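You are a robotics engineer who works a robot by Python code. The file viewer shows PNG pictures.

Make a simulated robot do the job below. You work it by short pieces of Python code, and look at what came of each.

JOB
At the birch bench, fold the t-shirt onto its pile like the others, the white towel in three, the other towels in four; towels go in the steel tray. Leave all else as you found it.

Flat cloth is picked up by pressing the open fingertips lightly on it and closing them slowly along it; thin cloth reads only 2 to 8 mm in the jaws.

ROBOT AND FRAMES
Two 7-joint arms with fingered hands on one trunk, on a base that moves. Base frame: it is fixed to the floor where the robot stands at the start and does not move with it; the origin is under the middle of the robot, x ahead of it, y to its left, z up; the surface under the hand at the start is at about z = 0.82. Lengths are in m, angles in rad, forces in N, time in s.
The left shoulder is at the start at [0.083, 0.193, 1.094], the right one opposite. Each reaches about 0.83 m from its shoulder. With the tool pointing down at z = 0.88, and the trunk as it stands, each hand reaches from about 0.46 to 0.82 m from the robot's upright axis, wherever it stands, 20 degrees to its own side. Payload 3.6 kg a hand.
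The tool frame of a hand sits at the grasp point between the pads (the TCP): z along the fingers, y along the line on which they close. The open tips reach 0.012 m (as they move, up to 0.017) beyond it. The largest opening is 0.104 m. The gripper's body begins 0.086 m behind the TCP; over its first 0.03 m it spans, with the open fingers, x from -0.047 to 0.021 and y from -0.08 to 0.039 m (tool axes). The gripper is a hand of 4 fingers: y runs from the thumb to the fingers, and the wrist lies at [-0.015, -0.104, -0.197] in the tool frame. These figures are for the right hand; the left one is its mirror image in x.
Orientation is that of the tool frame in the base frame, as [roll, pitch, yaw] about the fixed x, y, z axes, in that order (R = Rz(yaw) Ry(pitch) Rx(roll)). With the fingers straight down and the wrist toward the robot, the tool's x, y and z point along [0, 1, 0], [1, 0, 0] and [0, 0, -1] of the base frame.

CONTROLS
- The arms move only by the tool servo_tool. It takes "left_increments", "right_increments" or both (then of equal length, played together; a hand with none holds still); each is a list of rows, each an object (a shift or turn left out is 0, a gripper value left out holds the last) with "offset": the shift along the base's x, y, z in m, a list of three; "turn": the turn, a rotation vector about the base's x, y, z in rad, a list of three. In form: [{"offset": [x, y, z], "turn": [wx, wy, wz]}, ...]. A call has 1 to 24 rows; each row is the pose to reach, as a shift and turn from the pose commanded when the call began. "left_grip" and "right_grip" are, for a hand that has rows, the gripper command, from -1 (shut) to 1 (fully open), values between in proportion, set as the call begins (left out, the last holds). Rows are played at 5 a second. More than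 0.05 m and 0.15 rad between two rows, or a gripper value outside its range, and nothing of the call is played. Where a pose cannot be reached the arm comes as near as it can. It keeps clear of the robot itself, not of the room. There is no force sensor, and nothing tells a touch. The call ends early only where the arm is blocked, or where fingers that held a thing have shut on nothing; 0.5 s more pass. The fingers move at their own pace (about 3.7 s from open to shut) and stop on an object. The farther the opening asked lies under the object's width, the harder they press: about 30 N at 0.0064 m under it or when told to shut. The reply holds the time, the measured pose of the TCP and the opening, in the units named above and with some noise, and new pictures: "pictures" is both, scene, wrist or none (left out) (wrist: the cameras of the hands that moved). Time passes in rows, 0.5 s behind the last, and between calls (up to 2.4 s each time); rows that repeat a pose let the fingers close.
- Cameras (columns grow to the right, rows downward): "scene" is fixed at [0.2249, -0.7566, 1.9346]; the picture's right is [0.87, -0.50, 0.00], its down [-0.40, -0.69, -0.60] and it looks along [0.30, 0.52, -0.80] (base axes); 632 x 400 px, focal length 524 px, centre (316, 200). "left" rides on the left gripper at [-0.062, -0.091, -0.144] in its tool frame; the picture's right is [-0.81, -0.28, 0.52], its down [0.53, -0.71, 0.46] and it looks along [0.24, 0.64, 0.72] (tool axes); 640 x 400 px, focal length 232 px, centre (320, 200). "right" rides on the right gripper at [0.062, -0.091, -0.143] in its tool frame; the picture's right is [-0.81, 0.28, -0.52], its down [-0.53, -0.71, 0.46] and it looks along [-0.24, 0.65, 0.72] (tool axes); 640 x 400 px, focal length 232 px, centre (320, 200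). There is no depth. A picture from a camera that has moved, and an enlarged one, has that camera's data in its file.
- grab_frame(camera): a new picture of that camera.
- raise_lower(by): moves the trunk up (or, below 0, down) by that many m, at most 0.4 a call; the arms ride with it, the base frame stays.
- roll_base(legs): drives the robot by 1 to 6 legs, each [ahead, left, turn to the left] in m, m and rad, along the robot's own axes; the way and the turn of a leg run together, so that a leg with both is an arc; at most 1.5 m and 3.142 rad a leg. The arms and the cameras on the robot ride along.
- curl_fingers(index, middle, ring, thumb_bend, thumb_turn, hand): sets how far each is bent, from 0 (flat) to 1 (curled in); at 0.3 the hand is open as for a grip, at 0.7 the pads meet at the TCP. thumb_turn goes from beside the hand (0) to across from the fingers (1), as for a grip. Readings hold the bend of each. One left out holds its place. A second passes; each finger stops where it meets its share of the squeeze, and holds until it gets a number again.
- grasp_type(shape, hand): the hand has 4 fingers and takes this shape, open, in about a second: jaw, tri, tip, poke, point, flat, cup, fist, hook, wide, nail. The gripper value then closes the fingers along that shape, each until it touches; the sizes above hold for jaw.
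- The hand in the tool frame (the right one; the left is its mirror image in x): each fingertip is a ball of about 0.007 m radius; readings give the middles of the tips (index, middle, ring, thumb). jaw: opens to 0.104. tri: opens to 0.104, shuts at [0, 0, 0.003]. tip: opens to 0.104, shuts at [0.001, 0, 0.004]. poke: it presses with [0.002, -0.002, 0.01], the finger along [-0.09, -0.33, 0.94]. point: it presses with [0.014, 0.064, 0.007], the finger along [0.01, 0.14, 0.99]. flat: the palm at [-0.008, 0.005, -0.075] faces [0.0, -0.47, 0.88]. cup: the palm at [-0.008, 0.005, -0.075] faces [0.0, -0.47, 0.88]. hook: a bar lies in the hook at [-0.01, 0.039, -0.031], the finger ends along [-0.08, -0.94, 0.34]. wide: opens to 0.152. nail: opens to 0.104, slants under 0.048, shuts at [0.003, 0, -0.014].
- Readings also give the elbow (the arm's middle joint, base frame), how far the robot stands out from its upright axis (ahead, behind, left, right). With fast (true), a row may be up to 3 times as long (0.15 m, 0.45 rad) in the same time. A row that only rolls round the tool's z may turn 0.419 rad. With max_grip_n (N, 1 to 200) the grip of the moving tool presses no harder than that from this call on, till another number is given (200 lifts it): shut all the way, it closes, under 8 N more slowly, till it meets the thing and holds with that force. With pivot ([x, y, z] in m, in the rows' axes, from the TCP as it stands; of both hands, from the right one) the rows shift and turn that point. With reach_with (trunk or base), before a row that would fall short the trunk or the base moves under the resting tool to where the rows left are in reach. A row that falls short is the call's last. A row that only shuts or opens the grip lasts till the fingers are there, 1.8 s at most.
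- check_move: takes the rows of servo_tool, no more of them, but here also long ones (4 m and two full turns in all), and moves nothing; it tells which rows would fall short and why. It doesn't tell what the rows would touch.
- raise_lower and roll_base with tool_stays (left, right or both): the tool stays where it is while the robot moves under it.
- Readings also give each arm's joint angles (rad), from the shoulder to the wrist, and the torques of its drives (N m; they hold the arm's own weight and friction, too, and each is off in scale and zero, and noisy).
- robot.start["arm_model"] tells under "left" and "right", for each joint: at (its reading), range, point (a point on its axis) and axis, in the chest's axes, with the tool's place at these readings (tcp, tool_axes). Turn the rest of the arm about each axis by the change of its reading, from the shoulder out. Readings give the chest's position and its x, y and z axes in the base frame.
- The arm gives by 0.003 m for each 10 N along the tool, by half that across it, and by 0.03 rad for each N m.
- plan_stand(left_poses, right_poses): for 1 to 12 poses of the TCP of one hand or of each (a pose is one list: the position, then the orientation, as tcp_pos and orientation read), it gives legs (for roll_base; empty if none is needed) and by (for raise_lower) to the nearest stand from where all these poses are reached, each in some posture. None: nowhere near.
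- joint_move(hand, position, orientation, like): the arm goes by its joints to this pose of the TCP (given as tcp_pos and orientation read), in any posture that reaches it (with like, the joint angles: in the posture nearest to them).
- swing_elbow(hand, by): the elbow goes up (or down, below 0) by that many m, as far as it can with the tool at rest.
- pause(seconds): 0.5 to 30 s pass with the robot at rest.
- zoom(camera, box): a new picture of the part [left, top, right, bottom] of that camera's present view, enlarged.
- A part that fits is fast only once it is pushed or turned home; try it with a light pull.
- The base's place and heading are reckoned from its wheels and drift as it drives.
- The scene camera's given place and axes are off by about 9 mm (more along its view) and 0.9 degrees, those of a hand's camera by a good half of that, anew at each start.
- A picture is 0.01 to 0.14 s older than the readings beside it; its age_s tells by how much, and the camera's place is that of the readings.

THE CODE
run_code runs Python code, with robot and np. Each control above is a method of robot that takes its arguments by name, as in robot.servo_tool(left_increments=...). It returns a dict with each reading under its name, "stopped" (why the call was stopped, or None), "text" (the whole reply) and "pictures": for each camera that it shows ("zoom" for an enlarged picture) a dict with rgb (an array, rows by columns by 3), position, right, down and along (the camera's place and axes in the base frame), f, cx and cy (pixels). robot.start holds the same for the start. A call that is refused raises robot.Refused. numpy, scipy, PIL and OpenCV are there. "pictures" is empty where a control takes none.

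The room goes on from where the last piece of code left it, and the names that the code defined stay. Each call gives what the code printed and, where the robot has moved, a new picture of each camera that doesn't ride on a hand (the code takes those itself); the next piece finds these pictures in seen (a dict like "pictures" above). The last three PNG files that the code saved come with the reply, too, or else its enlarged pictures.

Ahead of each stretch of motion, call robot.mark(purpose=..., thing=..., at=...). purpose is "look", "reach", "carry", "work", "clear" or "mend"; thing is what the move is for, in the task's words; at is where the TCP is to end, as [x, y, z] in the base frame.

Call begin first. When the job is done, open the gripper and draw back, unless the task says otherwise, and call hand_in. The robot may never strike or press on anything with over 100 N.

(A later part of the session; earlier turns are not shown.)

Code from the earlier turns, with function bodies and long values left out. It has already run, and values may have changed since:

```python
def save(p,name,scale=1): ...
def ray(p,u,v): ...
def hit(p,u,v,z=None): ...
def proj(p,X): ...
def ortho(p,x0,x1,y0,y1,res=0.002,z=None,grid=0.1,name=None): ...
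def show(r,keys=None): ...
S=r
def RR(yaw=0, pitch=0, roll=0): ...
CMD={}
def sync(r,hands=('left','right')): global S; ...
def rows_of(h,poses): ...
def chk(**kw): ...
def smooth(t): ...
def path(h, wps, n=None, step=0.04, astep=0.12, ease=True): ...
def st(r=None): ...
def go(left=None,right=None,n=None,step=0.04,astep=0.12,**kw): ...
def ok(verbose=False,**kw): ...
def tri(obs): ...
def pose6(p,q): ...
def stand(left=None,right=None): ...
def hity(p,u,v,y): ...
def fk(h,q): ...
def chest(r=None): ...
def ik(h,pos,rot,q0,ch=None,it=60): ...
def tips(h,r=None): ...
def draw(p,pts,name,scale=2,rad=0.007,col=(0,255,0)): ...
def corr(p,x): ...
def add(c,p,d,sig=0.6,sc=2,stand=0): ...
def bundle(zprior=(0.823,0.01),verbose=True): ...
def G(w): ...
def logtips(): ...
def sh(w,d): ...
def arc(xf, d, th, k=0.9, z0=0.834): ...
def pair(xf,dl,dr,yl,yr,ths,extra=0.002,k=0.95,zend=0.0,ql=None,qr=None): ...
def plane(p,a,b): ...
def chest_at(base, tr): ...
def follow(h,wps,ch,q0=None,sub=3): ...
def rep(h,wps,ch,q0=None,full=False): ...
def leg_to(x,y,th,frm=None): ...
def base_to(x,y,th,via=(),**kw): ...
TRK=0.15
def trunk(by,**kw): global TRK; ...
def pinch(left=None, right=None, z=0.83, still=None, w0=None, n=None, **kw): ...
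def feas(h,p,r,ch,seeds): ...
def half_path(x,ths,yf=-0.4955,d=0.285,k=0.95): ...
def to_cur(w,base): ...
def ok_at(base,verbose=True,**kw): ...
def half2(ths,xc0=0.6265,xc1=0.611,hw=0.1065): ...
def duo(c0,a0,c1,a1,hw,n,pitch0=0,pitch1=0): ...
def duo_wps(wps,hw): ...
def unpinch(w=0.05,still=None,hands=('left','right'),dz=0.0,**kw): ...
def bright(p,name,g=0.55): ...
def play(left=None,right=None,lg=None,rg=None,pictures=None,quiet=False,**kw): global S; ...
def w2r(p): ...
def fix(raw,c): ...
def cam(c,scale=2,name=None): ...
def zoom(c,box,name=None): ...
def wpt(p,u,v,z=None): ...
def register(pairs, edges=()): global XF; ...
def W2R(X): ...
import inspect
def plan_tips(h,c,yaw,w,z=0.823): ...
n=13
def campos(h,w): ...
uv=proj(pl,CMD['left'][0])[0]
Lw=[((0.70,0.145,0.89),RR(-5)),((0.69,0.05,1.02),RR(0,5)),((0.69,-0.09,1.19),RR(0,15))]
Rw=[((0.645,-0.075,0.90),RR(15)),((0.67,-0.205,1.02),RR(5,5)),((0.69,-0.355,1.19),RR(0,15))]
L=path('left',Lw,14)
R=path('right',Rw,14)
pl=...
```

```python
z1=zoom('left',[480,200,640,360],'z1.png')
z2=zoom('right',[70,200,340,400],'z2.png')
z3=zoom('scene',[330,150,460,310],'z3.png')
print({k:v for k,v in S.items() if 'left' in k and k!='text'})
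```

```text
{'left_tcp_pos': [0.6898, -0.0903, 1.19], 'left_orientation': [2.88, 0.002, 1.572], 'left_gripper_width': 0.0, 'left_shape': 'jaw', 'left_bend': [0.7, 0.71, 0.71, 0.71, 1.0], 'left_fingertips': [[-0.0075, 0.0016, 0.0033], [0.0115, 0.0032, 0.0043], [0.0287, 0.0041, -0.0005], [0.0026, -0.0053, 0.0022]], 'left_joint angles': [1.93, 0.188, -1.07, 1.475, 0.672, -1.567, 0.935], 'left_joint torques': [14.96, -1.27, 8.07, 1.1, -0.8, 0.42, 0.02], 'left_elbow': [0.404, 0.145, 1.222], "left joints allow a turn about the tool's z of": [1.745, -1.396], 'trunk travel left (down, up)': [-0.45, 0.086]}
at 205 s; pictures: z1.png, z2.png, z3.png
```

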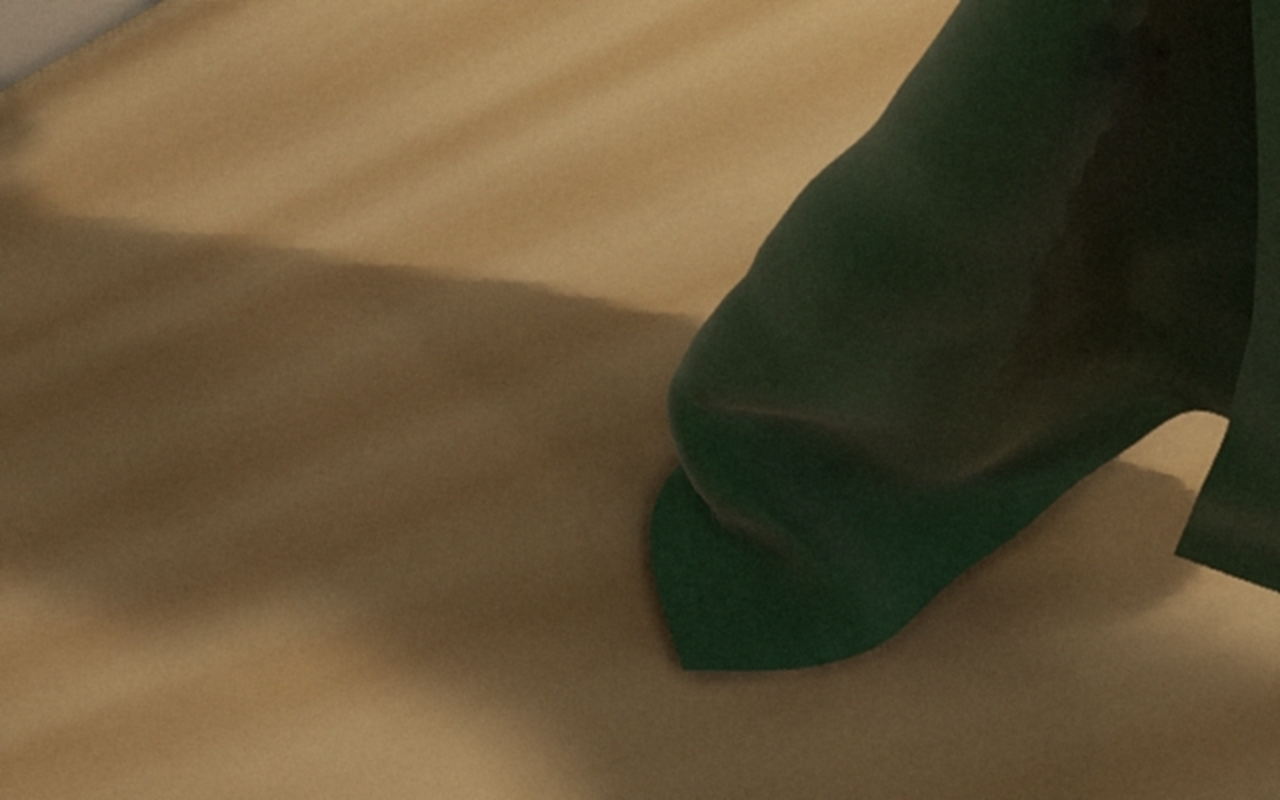

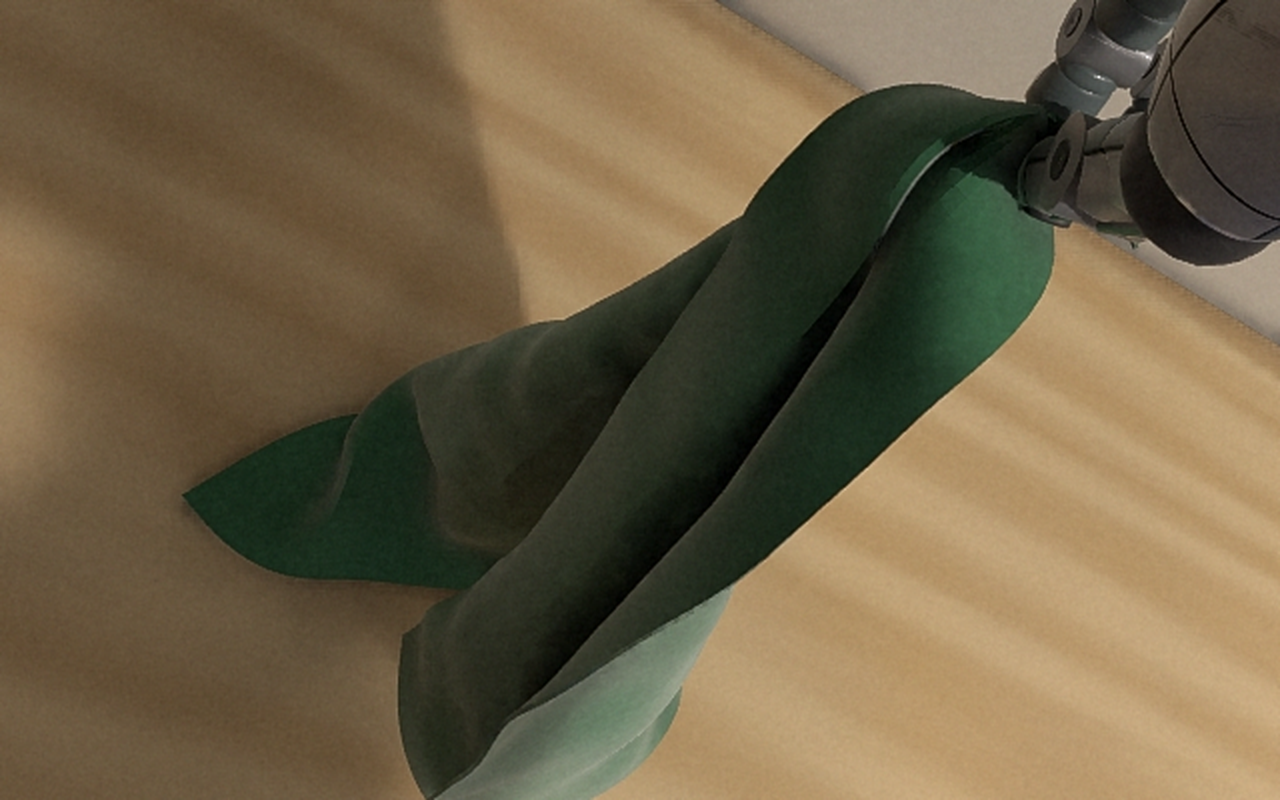

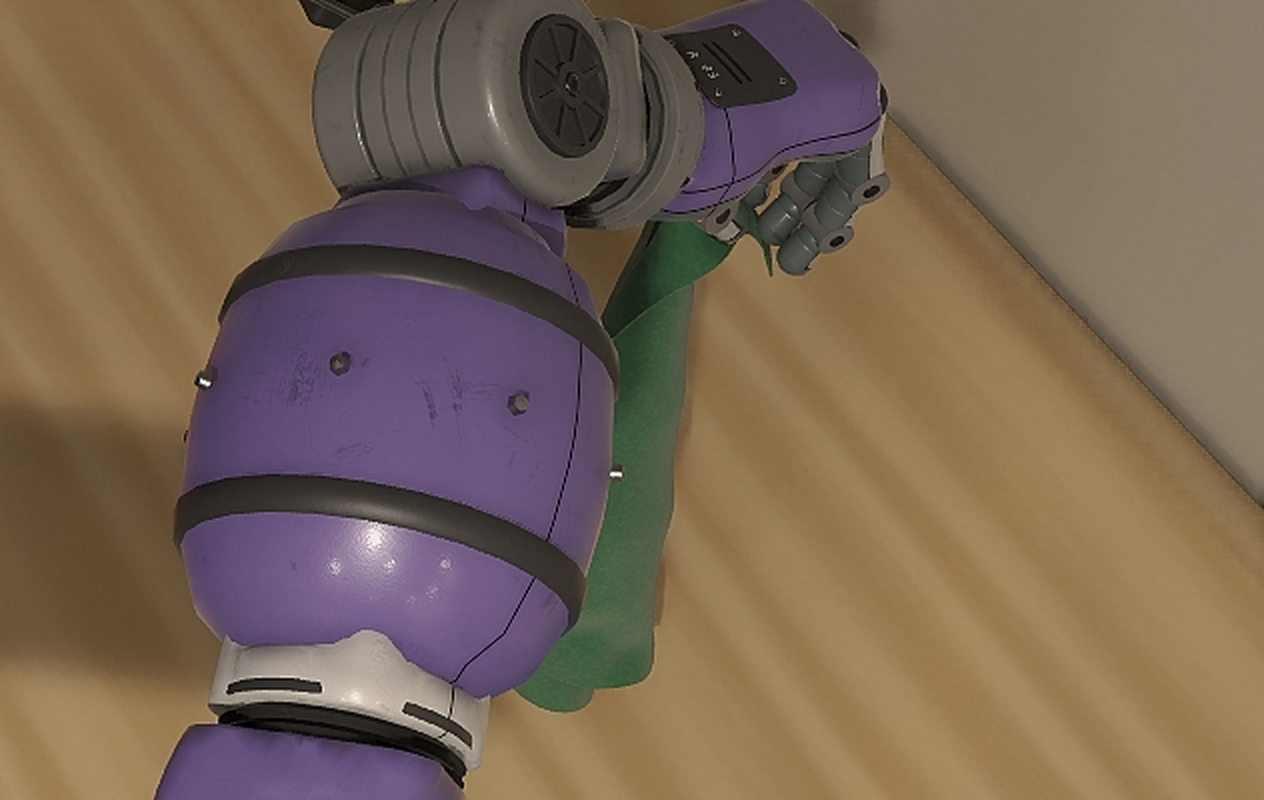

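```python
X1,e=tri([(z1,683/2,668/2),(z2,185/2,495/2)]);print(X1,e,np.linalg.norm(X1-CMD['right'][0]))
X2,e=tri([(z1,1177/2,553/2),(z2,403/2,635/2)]);print(X2,e,np.linalg.norm(X2-CMD['right'][0]))
for u,v in[(683,668),(652,540),(800,665),(880,645),(960,580),(1100,465)]: print('L',np.round(hit(z1,u/2,v/2,0.823),3))
for u,v in[(185,495),(290,432),(355,415),(270,568),(400,582),(470,588)]: print('R',np.round(hit(z2,u/2,v/2,0.823),3))
z4=zoom('right',[120,290,260,400],None); bright(z4,'z2.png',0.6)
z5=zoom('left',[570,240,640,330],None); bright(z5,'z1.png',0.6)
print(S['right_fingertips'])
```

```text
[ 0.6865 -0.2099  0.8239] [array([-1.2, -1.6]), array([-1.1,  1.3])] 0.3938216220574995
[ 0.6551 -0.2999  0.8954] [array([-2.1, -1.8]), array([-1. ,  1.5])] 0.3017336242449621
L [ 0.686 -0.21   0.823]
L [ 0.718 -0.227  0.823]
L [ 0.677 -0.236  0.823]
L [ 0.675 -0.255  0.823]
L [ 0.682 -0.283  0.823]
L [ 0.694 -0.331  0.823]
R [ 0.688 -0.21   0.823]
R [ 0.717 -0.223  0.823]
R [ 0.731 -0.237  0.823]
R [ 0.677 -0.248  0.823]
R [ 0.686 -0.288  0.823]
R [ 0.692 -0.311  0.823]
[[0.0074, 0.0057, 0.0037], [-0.0121, 0.0032, 0.0037], [-0.0273, -0.0001, -0.0003], [0.0011, -0.0085, 0.0027]]
at 205 s; pictures: z2.png, z1.png
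```

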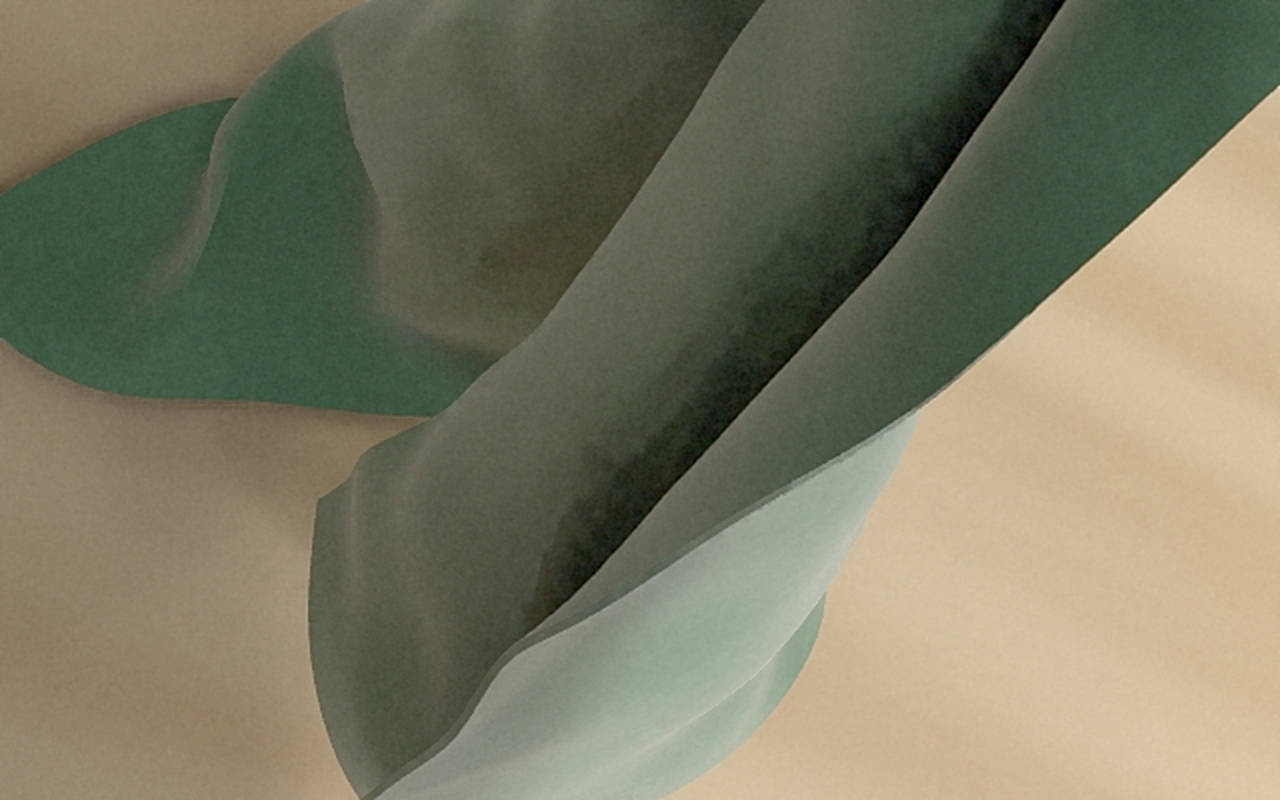

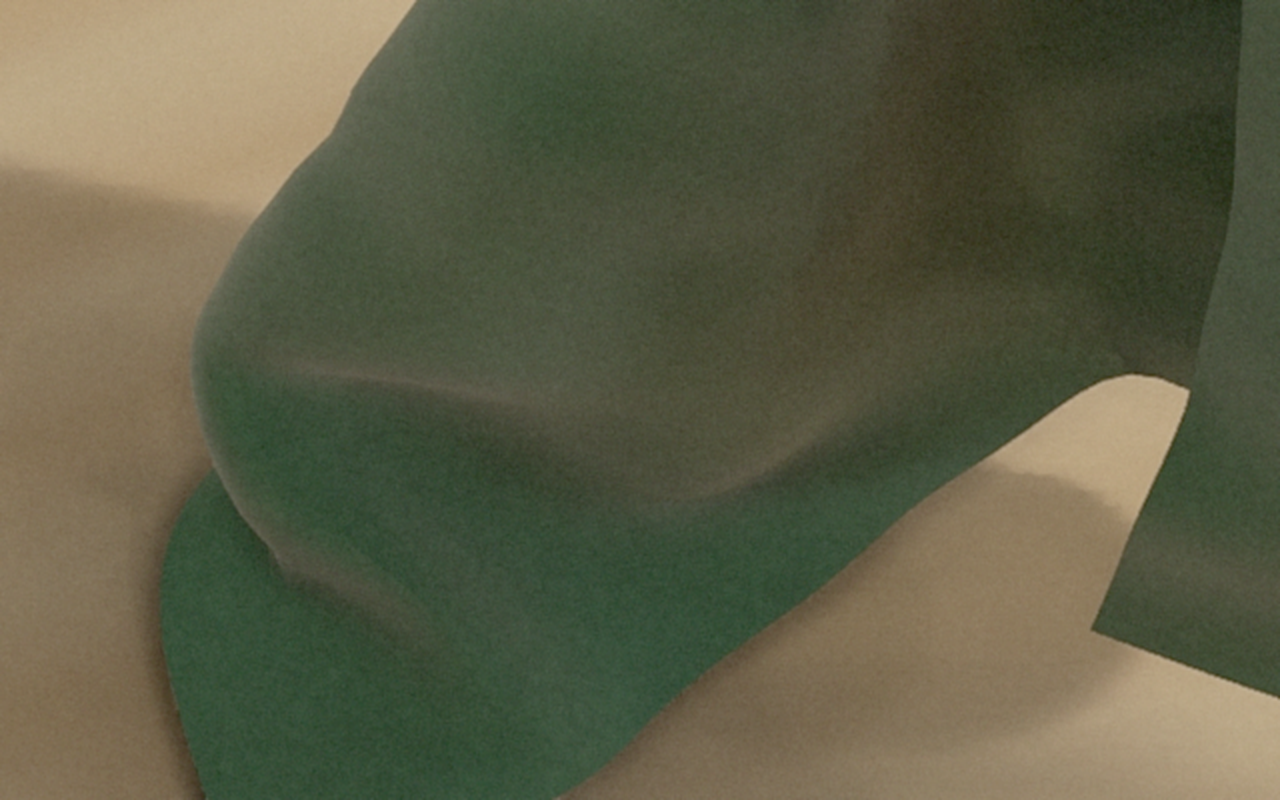

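```python
def onplane(p,u,v,n,X):
    o,d=ray(p,u,v); n=np.array(n,float); return o+d*((np.array(X)-o)@n)/(d@n)
def epi(pa,ua,va,pb,poly):
    # intersect ray of pa with polyline seen in pb (2x px)
    o,d=ray(pa,ua/2,va/2); ts=np.arange(0.05,1.2,0.0005); X=o+ts[:,None]*d; uv=proj(pb,X)[0]*2
    poly=np.array(poly,float); P_=np.concatenate([np.linspace(poly[i],poly[i+1],60) for i in range(len(poly)-1)])
    D=np.linalg.norm(uv[:,None]-P_[None],axis=2).min(1); i=D.argmin(); return np.round(X[i],4),round(float(D[i]),1)
low_r=[(318,500),(310,570),(310,640),(322,710),(345,765),(365,800)]
for u,v in[(1095,630),(1180,662),(1275,693)]: print('low',epi(z5,u,v,z4,low_r))
up_r=[(318,500),(352,477),(368,450),(440,415),(545,325),(690,125),(765,0)]
for u,v in[(1140,520),(1190,390),(1225,240),(1243,10)]: print('up',epi(z5,u,v,z4,up_r))
for yw in(0,-20,-40):
  for pit in(0,30):
    Lw=[((0.66,-0.2,1.0),RR(yw,pit)),((0.655,-0.27,0.92),RR(yw,pit)),((0.655,-0.32,0.92),RR(yw,pit))]
    print(yw,pit,ok(True,left=path('left',Lw,14)),rep('left',Lw,chest()))
```

```text
low (array([ 0.655 , -0.3009,  0.8913]), 0.4)
low (array([ 0.6492, -0.3042,  0.8918]), 0.5)
low (array([ 0.6435, -0.3083,  0.8921]), 0.1)
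up (array([ 0.6554, -0.3023,  0.9242]), 0.4)
up (array([ 0.6587, -0.308 ,  0.9474]), 0.3)
up (array([ 0.6625, -0.3119,  0.9731]), 0.1)
up (array([ 0.6674, -0.3133,  1.0118]), 1.0)
left hand would fall short: row 13, 14 (row 13: joint 2 at its end (1 is at the shoulder); short by 0.005 m and 0.0 rad; no clear posture reaches the last pose from here; it does with the base 0.1 m ahead and 0.0 to the left; it does with the tool turned by [-0.192, -0.192, 0.0] rad about the base axes; with reach_with the robot looks for a place from which the rows are in reach)
0 0 False ok ok 0.044
0 30 True ok ok ok
left hand would fall short: row 14 (row 14: joint 2 at its end (1 is at the shoulder); short by 0.006 m and 0.0 rad; the last pose is in reach with the trunk moved by -0.05 m; with reach_with the robot looks for a place from which the rows are in reach)
-20 0 False ok ok 0.005
-20 30 True ok ok ok
-40 0 True ok ok ok
-40 30 True ok ok ok
at 205 s; pictures: scene
```

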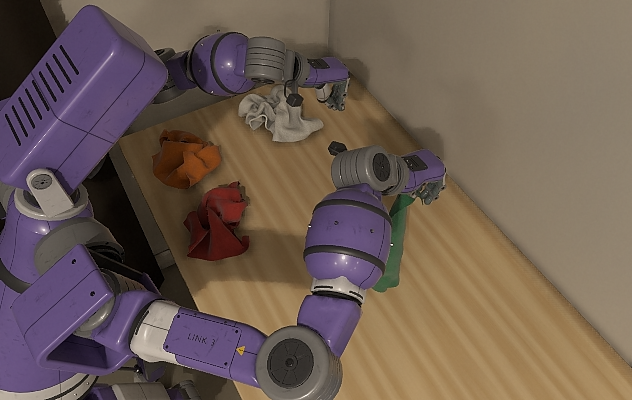

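```python
Tc=np.array([0.6405,-0.3125,0.912])
for yw,pit,ro in[(-35,0,-45),(-35,0,-60),(-45,0,-45),(-30,10,-60),(-30,0,-75),(-45,0,-30)]:
    q=RR(yw,pit,ro); d=np.array([np.cos(np.radians(yw+90)),np.sin(np.radians(yw+90)),0])
    Lw=[((0.68,-0.16,1.02),RR(yw*0.7,pit,ro*0.7)),(Tc+0.06*d+[0,0,0.02],q),(Tc,q)]
    print(yw,pit,ro,ok(True,left=path('left',Lw,16)),np.round(q.apply([0,0,1]),2)); print(rep('left',Lw,chest(),full=True))
```

```text
left hand would fall short: row 14, 15, 16 (row 14: the arm is stretched; short by 0.028 m and 0.052 rad; the last pose is in reach with the trunk moved by -0.15 m; with reach_with the robot looks for a place from which the rows are in reach)
-35 0 -45 False [-0.41 -0.58 -0.71]
    [ 0.68 -0.16  1.02] 0.000 [ 1.58  0.14 -0.92  1.09  1.27 -1.1   0.34] [0.39 0.13 1.12]
    [ 0.67 -0.26  0.93] 0.022 [ 1.67 -0.36 -0.71  0.03  1.6  -1.02 -0.48] [0.39 0.01 1.12]
    [ 0.64 -0.31  0.91] 0.017 [ 1.6  -0.4  -0.72  0.09  1.56 -0.93 -0.42] [ 0.38 -0.02  1.12]
ok 0.022 0.017
left hand would fall short: row 13, 14, 15, 16 (row 13: the arm is stretched; short by 0.019 m and 0.052 rad; the last pose is in reach with the trunk moved by -0.05 m; with reach_with the robot looks for a place from which the rows are in reach)
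-35 0 -60 False [-0.5  -0.71 -0.5 ]
    [ 0.68 -0.16  1.02] 0.000 [ 1.53  0.14 -0.84  1.01  1.42 -1.08  0.25] [0.38 0.13 1.11]
    [ 0.67 -0.26  0.93] 0.044 [ 1.48 -0.24 -0.65  0.33  1.66 -1.1  -0.33] [ 0.39 -0.01  1.14]
    [ 0.64 -0.31  0.91] 0.040 [ 1.42 -0.33 -0.59  0.33  1.55 -1.02 -0.33] [ 0.38 -0.03  1.13]
ok 0.044 0.040
left hand would fall short: row 12, 13, 14, 15, 16 (row 12: the arm is stretched; short by 0.014 m and 0.035 rad; the last pose is in reach with the trunk moved by -0.1 m; with reach_with the robot looks for a place from which the rows are in reach)
-45 0 -45 False [-0.5  -0.5  -0.71]
    [ 0.68 -0.16  1.02] 0.000 [ 1.62  0.1  -0.91  0.94  1.39 -1.15  0.12] [0.4  0.12 1.13]
    [ 0.68 -0.27  0.93] 0.063 [ 1.66 -0.38 -0.73  0.03  1.6  -1.14 -0.57] [0.39 0.   1.12]
    [ 0.64 -0.31  0.91] 0.055 [ 1.62 -0.4  -0.7   0.03  1.55 -1.07 -0.55] [ 0.38 -0.01  1.11]
ok 0.063 0.055
left hand would fall short: row 14, 15, 16 (row 14: the arm is stretched; short by 0.015 m and 0.035 rad; the last pose is in reach with the trunk moved by -0.1 m; with reach_with the robot looks for a place from which the rows are in reach)
-30 10 -60 False [-0.36 -0.79 -0.49]
    [ 0.68 -0.16  1.02] 0.000 [ 1.44  0.24 -0.88  1.22  1.37 -0.87  0.3 ] [0.37 0.16 1.08]
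    [ 0.67 -0.26  0.93] 0.017 [ 1.52 -0.28 -0.6   0.14  1.86 -1.02 -0.66] [0.37 0.03 1.08]
    [ 0.64 -0.31  0.91] 0.014 [ 1.48 -0.38 -0.47  0.09  1.73 -0.93 -0.72] [ 0.37 -0.01  1.08]
ok 0.017 0.014
left hand would fall short: row 13, 14, 15, 16 (row 13: the arm is stretched; short by 0.011 m and 0.035 rad; the last pose is in reach with the trunk moved by -0.05 m; with reach_with the robot looks for a place from which the rows are in reach)
-30 0 -75 False [-0.48 -0.84 -0.26]
    [ 0.68 -0.16  1.02] 0.000 [ 1.45  0.15 -0.77  1.01  1.5  -1.03  0.26] [0.37 0.13 1.08]
    [ 0.67 -0.26  0.93] 0.044 [ 1.39 -0.23 -0.52  0.33  1.77 -1.11 -0.34] [0.38 0.   1.12]
    [ 0.64 -0.31  0.91] 0.041 [ 1.32 -0.33 -0.42  0.33  1.63 -1.04 -0.36] [ 0.37 -0.02  1.11]
ok 0.044 0.041
left hand would fall short: row 13, 14, 15, 16 (row 13: the arm is stretched; short by 0.022 m and 0.052 rad; the last pose is in reach with the trunk moved by -0.05 m; with reach_with the robot looks for a place from which the rows are in reach)
-45 0 -30 False [-0.35 -0.35 -0.87]
    [ 0.68 -0.16  1.02] 0.000 [ 1.65  0.11 -0.99  1.05  1.24 -1.15  0.21] [0.4  0.12 1.14]
    [ 0.68 -0.27  0.93] 0.037 [ 1.62 -0.3  -0.91  0.33  1.46 -1.04 -0.38] [ 0.39 -0.03  1.17]
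    [ 0.64 -0.31  0.91] 0.070 [ 1.59 -0.37 -0.97  0.33  1.47 -0.97 -0.33] [ 0.38 -0.03  1.16]
ok 0.037 0.070
at 205 s; pictures: scene
```

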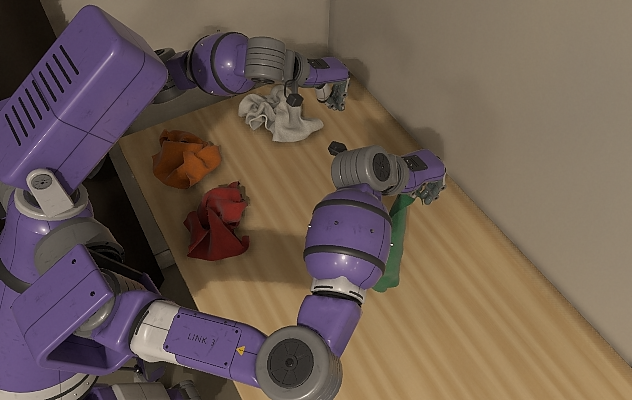

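```python
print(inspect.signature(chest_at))
ch=chest_at((0.08,-0.29,0.0),TRK)
for yw,pit,ro in[(-35,0,-45),(-35,0,-60),(-45,0,-45),(-30,0,-75)]:
    q=RR(yw,pit,ro); d=np.array([np.cos(np.radians(yw+90)),np.sin(np.radians(yw+90)),0])
    Lw=[((0.66,-0.14,1.02),RR(yw*0.7,pit,ro*0.7)),(Tc+0.06*d+[0,0,0.02],q),(Tc,q),((0.64,-0.16,1.18),RR(0,0,0))]
    print(yw,pit,ro); print(rep('left',Lw,ch,full=True))
print('facing grips')
qL=np.array([1.46,0.61,-1.1,1.23,0.89,-0.97,0.4])
for tr in(0.127,0.05):
  ch2=chest_at((0.0,0.0,0.0),tr)
  for x in(0.35,0.42,0.5,0.58):
    Lw=[((x,0.15,0.9),RR(-20)),((x,0.05,0.87),RR(-60)),((x,0.0,0.833),RR(-90)),((x,0,1.06),RR(-90))]
    print(tr,x); print(rep('left',Lw,ch2,q0=qL,full=True))
```

```text
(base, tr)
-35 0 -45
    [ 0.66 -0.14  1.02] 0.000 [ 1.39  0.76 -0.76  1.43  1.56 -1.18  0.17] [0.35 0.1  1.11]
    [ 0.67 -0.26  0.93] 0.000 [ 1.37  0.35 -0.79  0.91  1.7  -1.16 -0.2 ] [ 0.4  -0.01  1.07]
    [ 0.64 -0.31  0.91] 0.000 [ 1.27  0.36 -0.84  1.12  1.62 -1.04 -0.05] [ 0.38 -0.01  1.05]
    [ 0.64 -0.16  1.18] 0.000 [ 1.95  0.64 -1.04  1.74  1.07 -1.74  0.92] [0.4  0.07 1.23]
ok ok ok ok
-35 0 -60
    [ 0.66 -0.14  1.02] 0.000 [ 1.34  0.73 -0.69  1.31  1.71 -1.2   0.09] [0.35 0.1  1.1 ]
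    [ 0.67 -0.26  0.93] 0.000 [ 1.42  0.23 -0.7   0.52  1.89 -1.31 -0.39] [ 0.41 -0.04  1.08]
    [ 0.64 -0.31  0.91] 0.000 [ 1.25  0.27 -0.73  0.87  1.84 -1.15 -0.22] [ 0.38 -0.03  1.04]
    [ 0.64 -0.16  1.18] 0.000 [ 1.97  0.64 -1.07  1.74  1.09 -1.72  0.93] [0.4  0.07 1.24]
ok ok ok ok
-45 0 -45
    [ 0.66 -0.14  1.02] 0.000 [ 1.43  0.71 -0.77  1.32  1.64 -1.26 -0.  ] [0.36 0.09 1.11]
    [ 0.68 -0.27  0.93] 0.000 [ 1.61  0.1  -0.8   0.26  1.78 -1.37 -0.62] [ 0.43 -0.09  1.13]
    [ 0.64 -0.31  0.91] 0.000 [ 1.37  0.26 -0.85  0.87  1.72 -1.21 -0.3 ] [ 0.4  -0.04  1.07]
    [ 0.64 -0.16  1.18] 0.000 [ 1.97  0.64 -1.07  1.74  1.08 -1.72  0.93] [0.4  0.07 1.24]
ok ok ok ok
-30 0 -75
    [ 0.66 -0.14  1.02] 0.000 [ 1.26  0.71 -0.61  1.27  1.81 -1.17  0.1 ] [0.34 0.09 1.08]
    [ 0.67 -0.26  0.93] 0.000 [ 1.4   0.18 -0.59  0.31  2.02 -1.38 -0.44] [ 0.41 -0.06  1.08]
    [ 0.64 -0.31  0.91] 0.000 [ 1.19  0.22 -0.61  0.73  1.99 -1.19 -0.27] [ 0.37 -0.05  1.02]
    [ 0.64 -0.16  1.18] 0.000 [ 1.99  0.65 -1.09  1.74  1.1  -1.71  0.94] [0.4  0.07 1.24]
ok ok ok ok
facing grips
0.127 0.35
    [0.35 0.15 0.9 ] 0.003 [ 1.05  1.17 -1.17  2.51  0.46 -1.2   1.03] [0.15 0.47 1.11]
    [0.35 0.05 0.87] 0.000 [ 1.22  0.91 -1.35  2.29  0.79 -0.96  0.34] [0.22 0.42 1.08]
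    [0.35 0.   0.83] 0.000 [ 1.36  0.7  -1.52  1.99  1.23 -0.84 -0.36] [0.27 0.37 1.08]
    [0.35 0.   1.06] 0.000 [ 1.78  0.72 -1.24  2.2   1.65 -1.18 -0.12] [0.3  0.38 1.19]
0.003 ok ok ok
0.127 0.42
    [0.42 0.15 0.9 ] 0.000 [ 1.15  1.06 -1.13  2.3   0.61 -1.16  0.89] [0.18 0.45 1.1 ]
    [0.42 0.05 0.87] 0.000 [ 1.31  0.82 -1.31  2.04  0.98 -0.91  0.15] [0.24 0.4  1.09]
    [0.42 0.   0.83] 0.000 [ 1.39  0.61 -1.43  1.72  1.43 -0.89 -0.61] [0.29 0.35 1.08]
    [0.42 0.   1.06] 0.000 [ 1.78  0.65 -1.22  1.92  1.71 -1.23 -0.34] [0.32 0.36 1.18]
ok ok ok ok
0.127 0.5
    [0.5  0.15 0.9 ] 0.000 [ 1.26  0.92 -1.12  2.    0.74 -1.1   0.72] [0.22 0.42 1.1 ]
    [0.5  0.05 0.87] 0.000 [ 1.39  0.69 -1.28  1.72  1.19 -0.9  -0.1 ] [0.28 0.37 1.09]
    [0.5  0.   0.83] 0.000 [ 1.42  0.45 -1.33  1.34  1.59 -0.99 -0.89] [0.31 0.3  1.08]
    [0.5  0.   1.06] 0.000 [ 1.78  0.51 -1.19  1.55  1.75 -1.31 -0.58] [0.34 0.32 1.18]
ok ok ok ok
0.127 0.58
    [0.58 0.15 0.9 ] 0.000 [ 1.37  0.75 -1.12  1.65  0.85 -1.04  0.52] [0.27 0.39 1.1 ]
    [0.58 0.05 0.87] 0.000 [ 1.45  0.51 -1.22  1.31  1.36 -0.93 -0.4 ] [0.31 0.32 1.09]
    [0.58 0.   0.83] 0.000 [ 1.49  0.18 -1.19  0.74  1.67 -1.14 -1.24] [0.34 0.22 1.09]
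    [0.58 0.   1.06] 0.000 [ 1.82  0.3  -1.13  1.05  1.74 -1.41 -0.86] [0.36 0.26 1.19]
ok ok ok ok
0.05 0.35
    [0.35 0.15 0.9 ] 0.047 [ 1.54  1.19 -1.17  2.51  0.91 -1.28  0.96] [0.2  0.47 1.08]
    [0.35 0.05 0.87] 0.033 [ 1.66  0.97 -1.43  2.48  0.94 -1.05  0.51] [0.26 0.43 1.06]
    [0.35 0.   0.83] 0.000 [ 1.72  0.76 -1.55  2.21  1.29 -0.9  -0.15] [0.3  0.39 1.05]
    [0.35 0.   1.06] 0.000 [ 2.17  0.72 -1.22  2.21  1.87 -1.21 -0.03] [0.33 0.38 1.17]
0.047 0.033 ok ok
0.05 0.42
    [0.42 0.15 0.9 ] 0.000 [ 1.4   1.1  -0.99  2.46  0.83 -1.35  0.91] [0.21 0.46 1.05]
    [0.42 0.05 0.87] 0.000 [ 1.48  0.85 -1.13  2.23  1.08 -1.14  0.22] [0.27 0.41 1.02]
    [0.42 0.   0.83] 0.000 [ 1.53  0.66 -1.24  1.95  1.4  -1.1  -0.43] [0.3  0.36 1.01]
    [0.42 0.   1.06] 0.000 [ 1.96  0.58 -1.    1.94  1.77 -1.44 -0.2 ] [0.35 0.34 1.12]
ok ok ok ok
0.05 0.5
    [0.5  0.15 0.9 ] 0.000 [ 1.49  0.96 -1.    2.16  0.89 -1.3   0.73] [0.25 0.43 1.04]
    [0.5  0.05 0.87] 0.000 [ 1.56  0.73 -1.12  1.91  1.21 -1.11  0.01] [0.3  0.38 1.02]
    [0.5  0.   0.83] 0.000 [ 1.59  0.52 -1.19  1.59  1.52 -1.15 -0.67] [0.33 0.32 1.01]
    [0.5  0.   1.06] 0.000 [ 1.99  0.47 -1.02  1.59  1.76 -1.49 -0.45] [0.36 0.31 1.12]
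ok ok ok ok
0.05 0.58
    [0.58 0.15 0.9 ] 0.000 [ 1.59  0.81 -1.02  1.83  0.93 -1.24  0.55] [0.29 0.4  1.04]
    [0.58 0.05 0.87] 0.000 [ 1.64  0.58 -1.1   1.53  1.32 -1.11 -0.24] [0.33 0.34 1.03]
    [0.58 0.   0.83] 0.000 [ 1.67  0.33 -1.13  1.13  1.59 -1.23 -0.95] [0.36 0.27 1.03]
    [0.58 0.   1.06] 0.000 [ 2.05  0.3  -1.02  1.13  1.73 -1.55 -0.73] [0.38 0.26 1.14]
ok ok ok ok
at 205 s; pictures: none, as the robot has not moved
```

```python
robot.mark(purpose='mend',thing='green towel',at=[0.64,-0.31,0.912])
r=base_to(0.08,-0.29,0.0,tool_stays='both')
yw,pit,ro=-38,0,-55
qg=RR(yw,pit,ro); dg=np.array([np.cos(np.radians(yw+90)),np.sin(np.radians(yw+90)),0])
Lw=[((0.665,-0.17,1.04),RR(yw*0.7,pit,ro*0.7)),(Tc+0.075*dg+[-0.005,0,0.035],qg)]
L=path('left',Lw,12)
print(rep('left',Lw+[(Tc,qg)],chest(),full=True))
if ok(True,left=L):
    r=play(left=L,lg=G(0.034))
    pl=cam('left'); pr=cam('right'); ps=cam('scene')
```

```text
left [0.6925, -0.0994, 1.1898] err mm [0. 0. 0.] ang 0.000 w 0.0 elbow [0.375, 0.097, 1.198]
right [0.6906, -0.364, 1.19] err mm [0. 0. 0.] ang 0.000 w 0.0 elbow [0.396, -0.628, 1.318]
t 209.1 base [0.0796, -0.2993, -0.01] chest [0.1153, -0.2969, 1.2297]
took 7.699999999999989
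    [ 0.66 -0.17  1.04] 0.000 [ 1.44  0.7  -0.75  1.33  1.66 -1.22  0.14] [0.36 0.08 1.11]
    [ 0.68 -0.25  0.95] 0.000 [ 1.5   0.25 -0.74  0.49  1.86 -1.36 -0.42] [ 0.42 -0.05  1.1 ]
    [ 0.64 -0.31  0.91] 0.000 [ 1.3   0.3  -0.77  0.89  1.82 -1.17 -0.24] [ 0.39 -0.03  1.05]
ok ok ok
left [0.6815, -0.2546, 0.9474] err mm [-0.2 -1.2  0.4] ang 0.006 w 0.0355 elbow [0.42, -0.053, 1.1]
right [0.6906, -0.3646, 1.1901] err mm [ 0.  -0.6  0.1] ang 0.000 w 0.0 elbow [0.396, -0.628, 1.318]
t 212.4 base [0.0796, -0.2995, -0.01] chest [0.1153, -0.2975, 1.2297]
at 213 s; pictures: scene, left.png, right.png, scene.png
```

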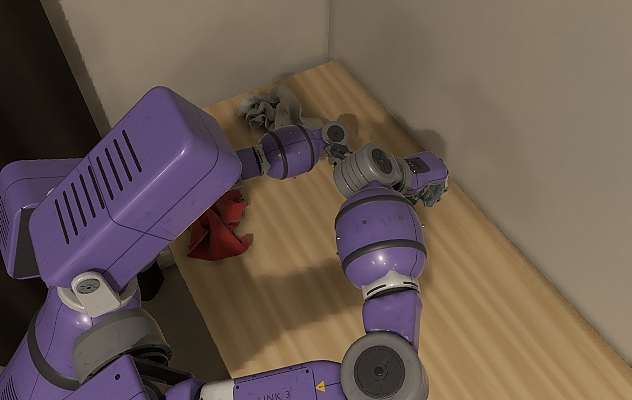

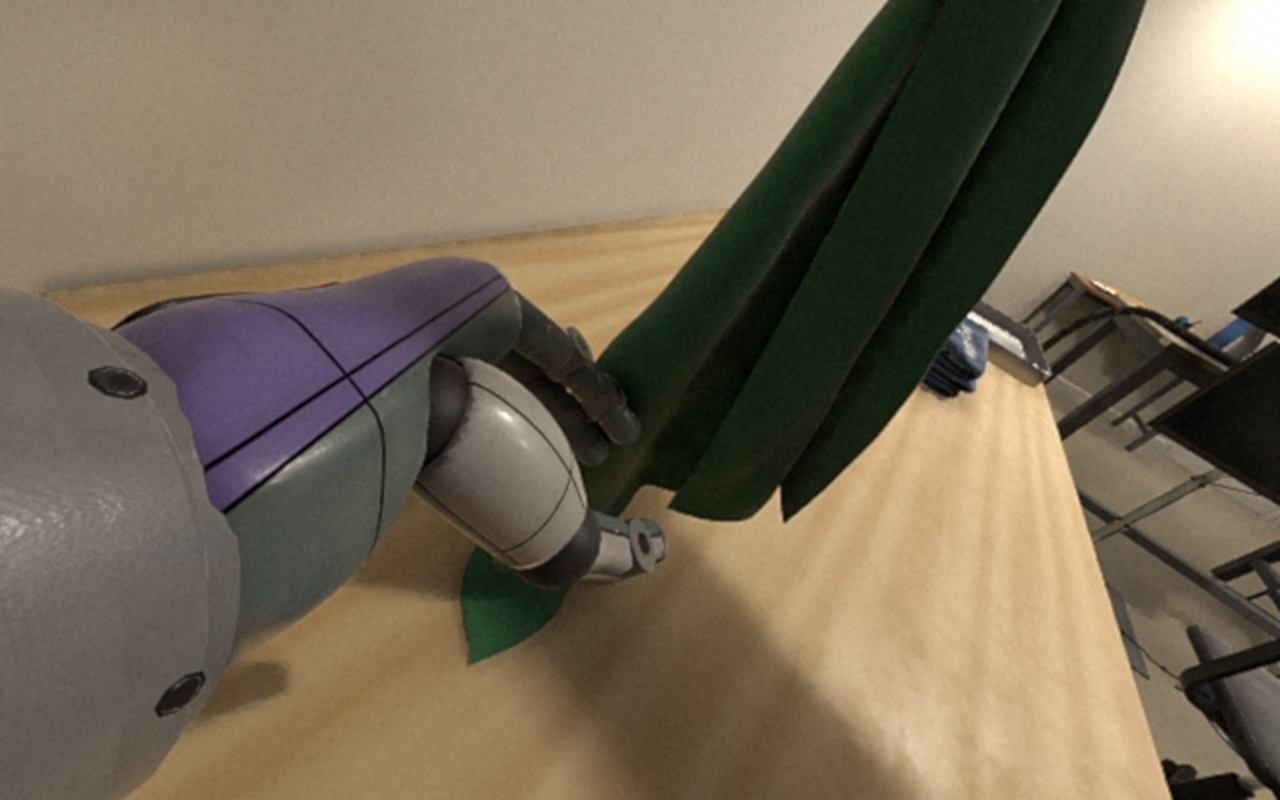

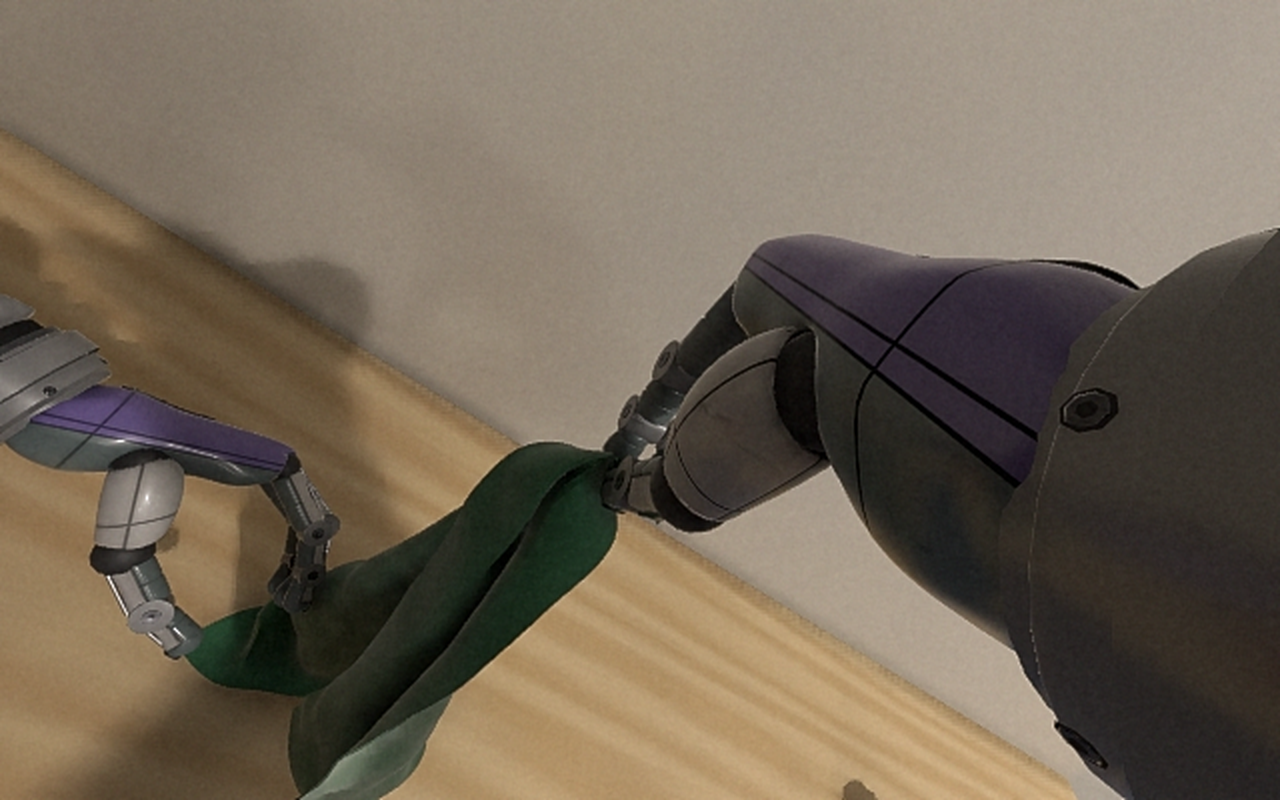

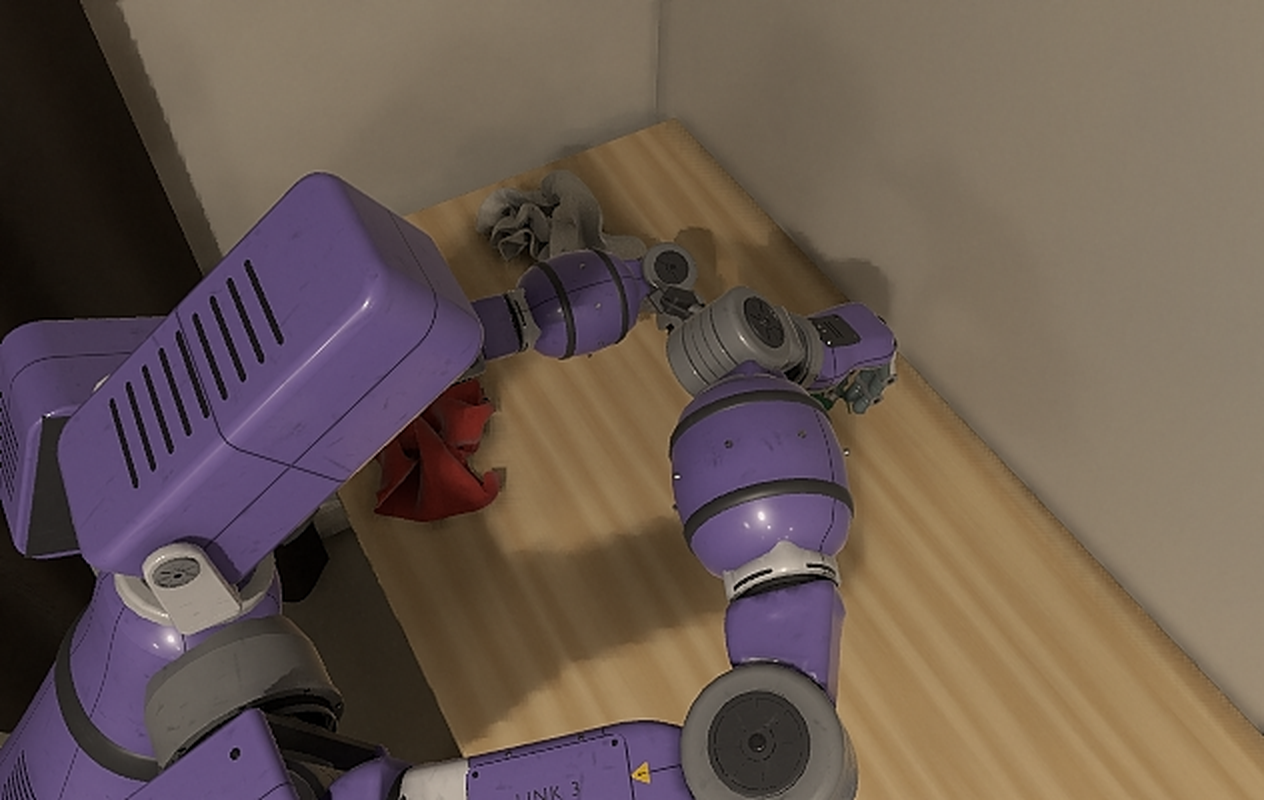

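```python
z5=zoom('left',[300,190,420,280],None); bright(z5,'z1.png',0.6)
z4=zoom('right',[120,290,260,400],None); bright(z4,'z2.png',0.6)
```

```text
at 213 s; pictures: z1.png, z2.png
```

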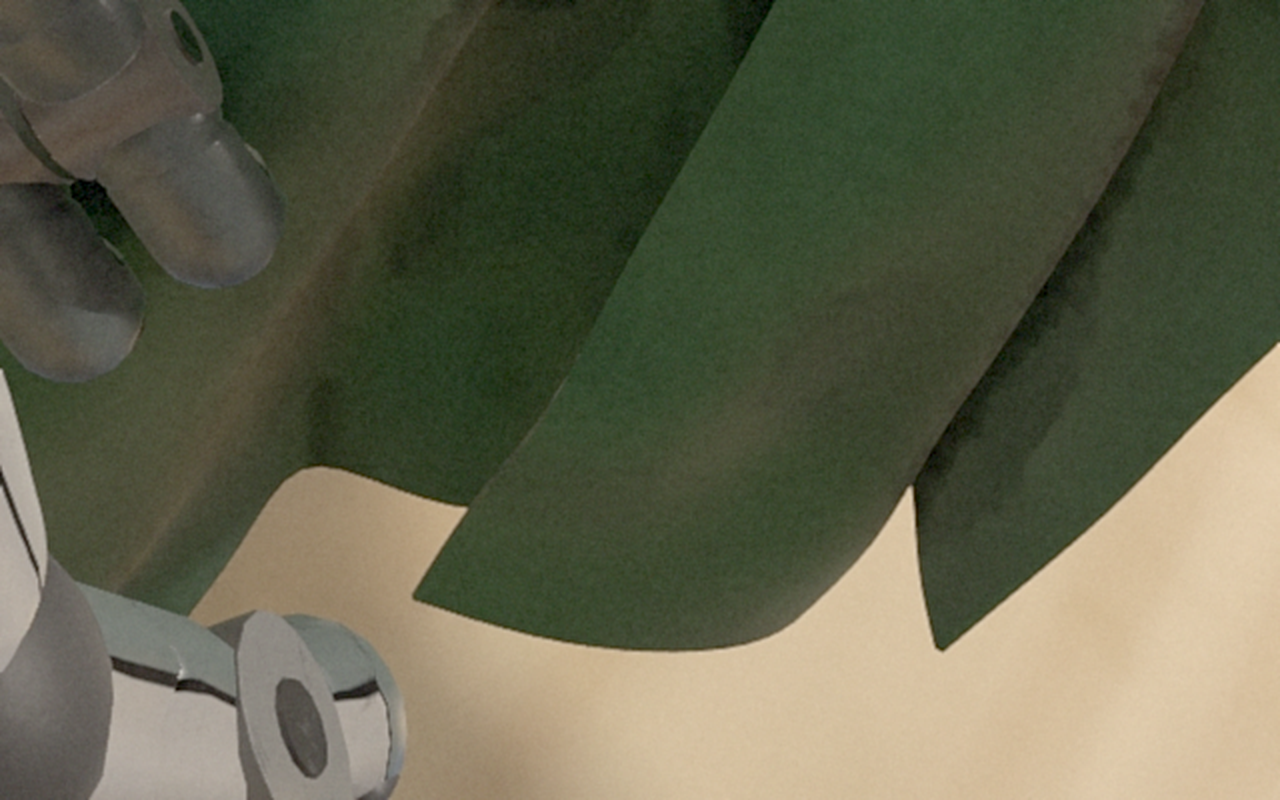

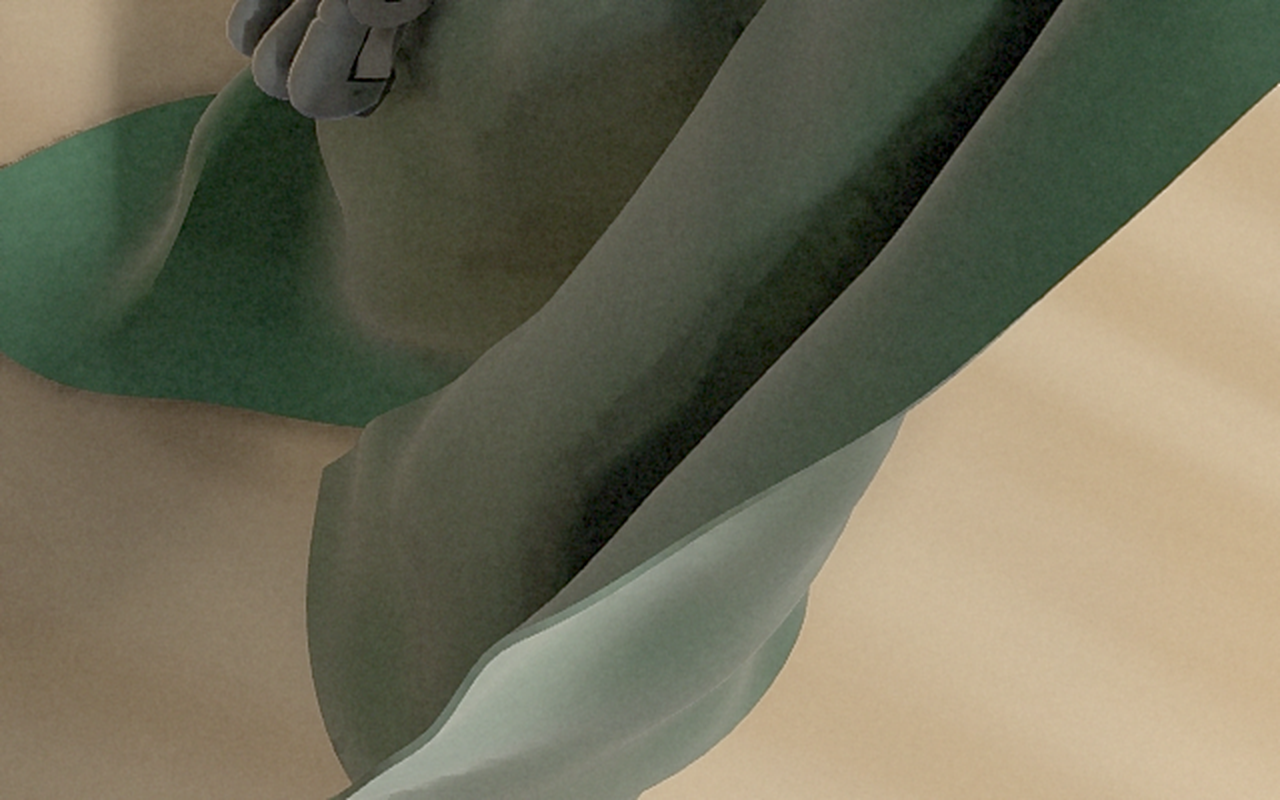

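```python
Xc,e=tri([(z5,414/2,597/2),(z4,323/2,468/2)]);print(Xc,e)
low_r=[(323,468),(312,540),(307,620),(315,700),(335,755),(352,785)]
for u,v in[(414,597),(500,625),(600,645),(700,650),(770,635)]: print('low',epi(z5,u,v,z4,low_r))
up_r=[(323,468),(352,450),(368,420),(455,380),(550,300),(690,110),(765,0)]
for u,v in[(468,507),(545,415),(640,240),(770,5)]: print('up',epi(z5,u,v,z4,up_r))
print(tips('left'))
```

```text
[ 0.6619 -0.3073  0.8904] [array([-0.8, -1.3]), array([-1. ,  1.1])]
low (array([ 0.6616, -0.308 ,  0.8895]), 0.9)
low (array([ 0.6515, -0.3133,  0.8897]), 0.3)
low (array([ 0.6404, -0.3212,  0.8902]), 0.9)
low (array([ 0.6299, -0.3322,  0.8897]), 0.3)
low (array([ 0.6242, -0.3381,  0.8939]), 11.0)
up (array([ 0.6629, -0.3099,  0.9053]), 0.9)
up (array([ 0.6621, -0.3094,  0.9245]), 0.5)
up (array([ 0.6655, -0.3174,  0.9459]), 0.6)
up (array([ 0.6691, -0.3216,  0.9762]), 1.0)
[[ 0.69656178 -0.27441752  0.95019623]
 [ 0.70273661 -0.26762256  0.93598251]
 [ 0.70928721 -0.25742705  0.92353939]
 [ 0.66108587 -0.23980439  0.94539923]]
at 213 s; pictures: none, as the robot has not moved
```

```python
Tc=np.array([0.6432,-0.3195,0.912])-qg.apply([-0.003,0,0.003])
Lw=[((0.673,-0.296,0.922),qg),(Tc,qg)]
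L=path('left',Lw,5)
if ok(True,left=L):
    r=play(left=L)
    z4=zoom('right',[100,270,260,400],None); bright(z4,'z2.png',0.6)
    z5=zoom('left',[270,180,410,290],None); bright(z5,'z1.png',0.6)
```

```text
left [0.6465, -0.3157, 0.9113] err mm [0.7 0.5 0. ] ang 0.002 w 0.0355 elbow [0.391, -0.046, 1.05]
right [0.6905, -0.3644, 1.1899] err mm [-0.1 -0.4 -0.1] ang 0.000 w 0.0 elbow [0.396, -0.628, 1.318]
t 214.8 base [0.0796, -0.2994, -0.01] chest [0.1153, -0.2972, 1.2299]
at 216 s; pictures: scene, z2.png, z1.png
```

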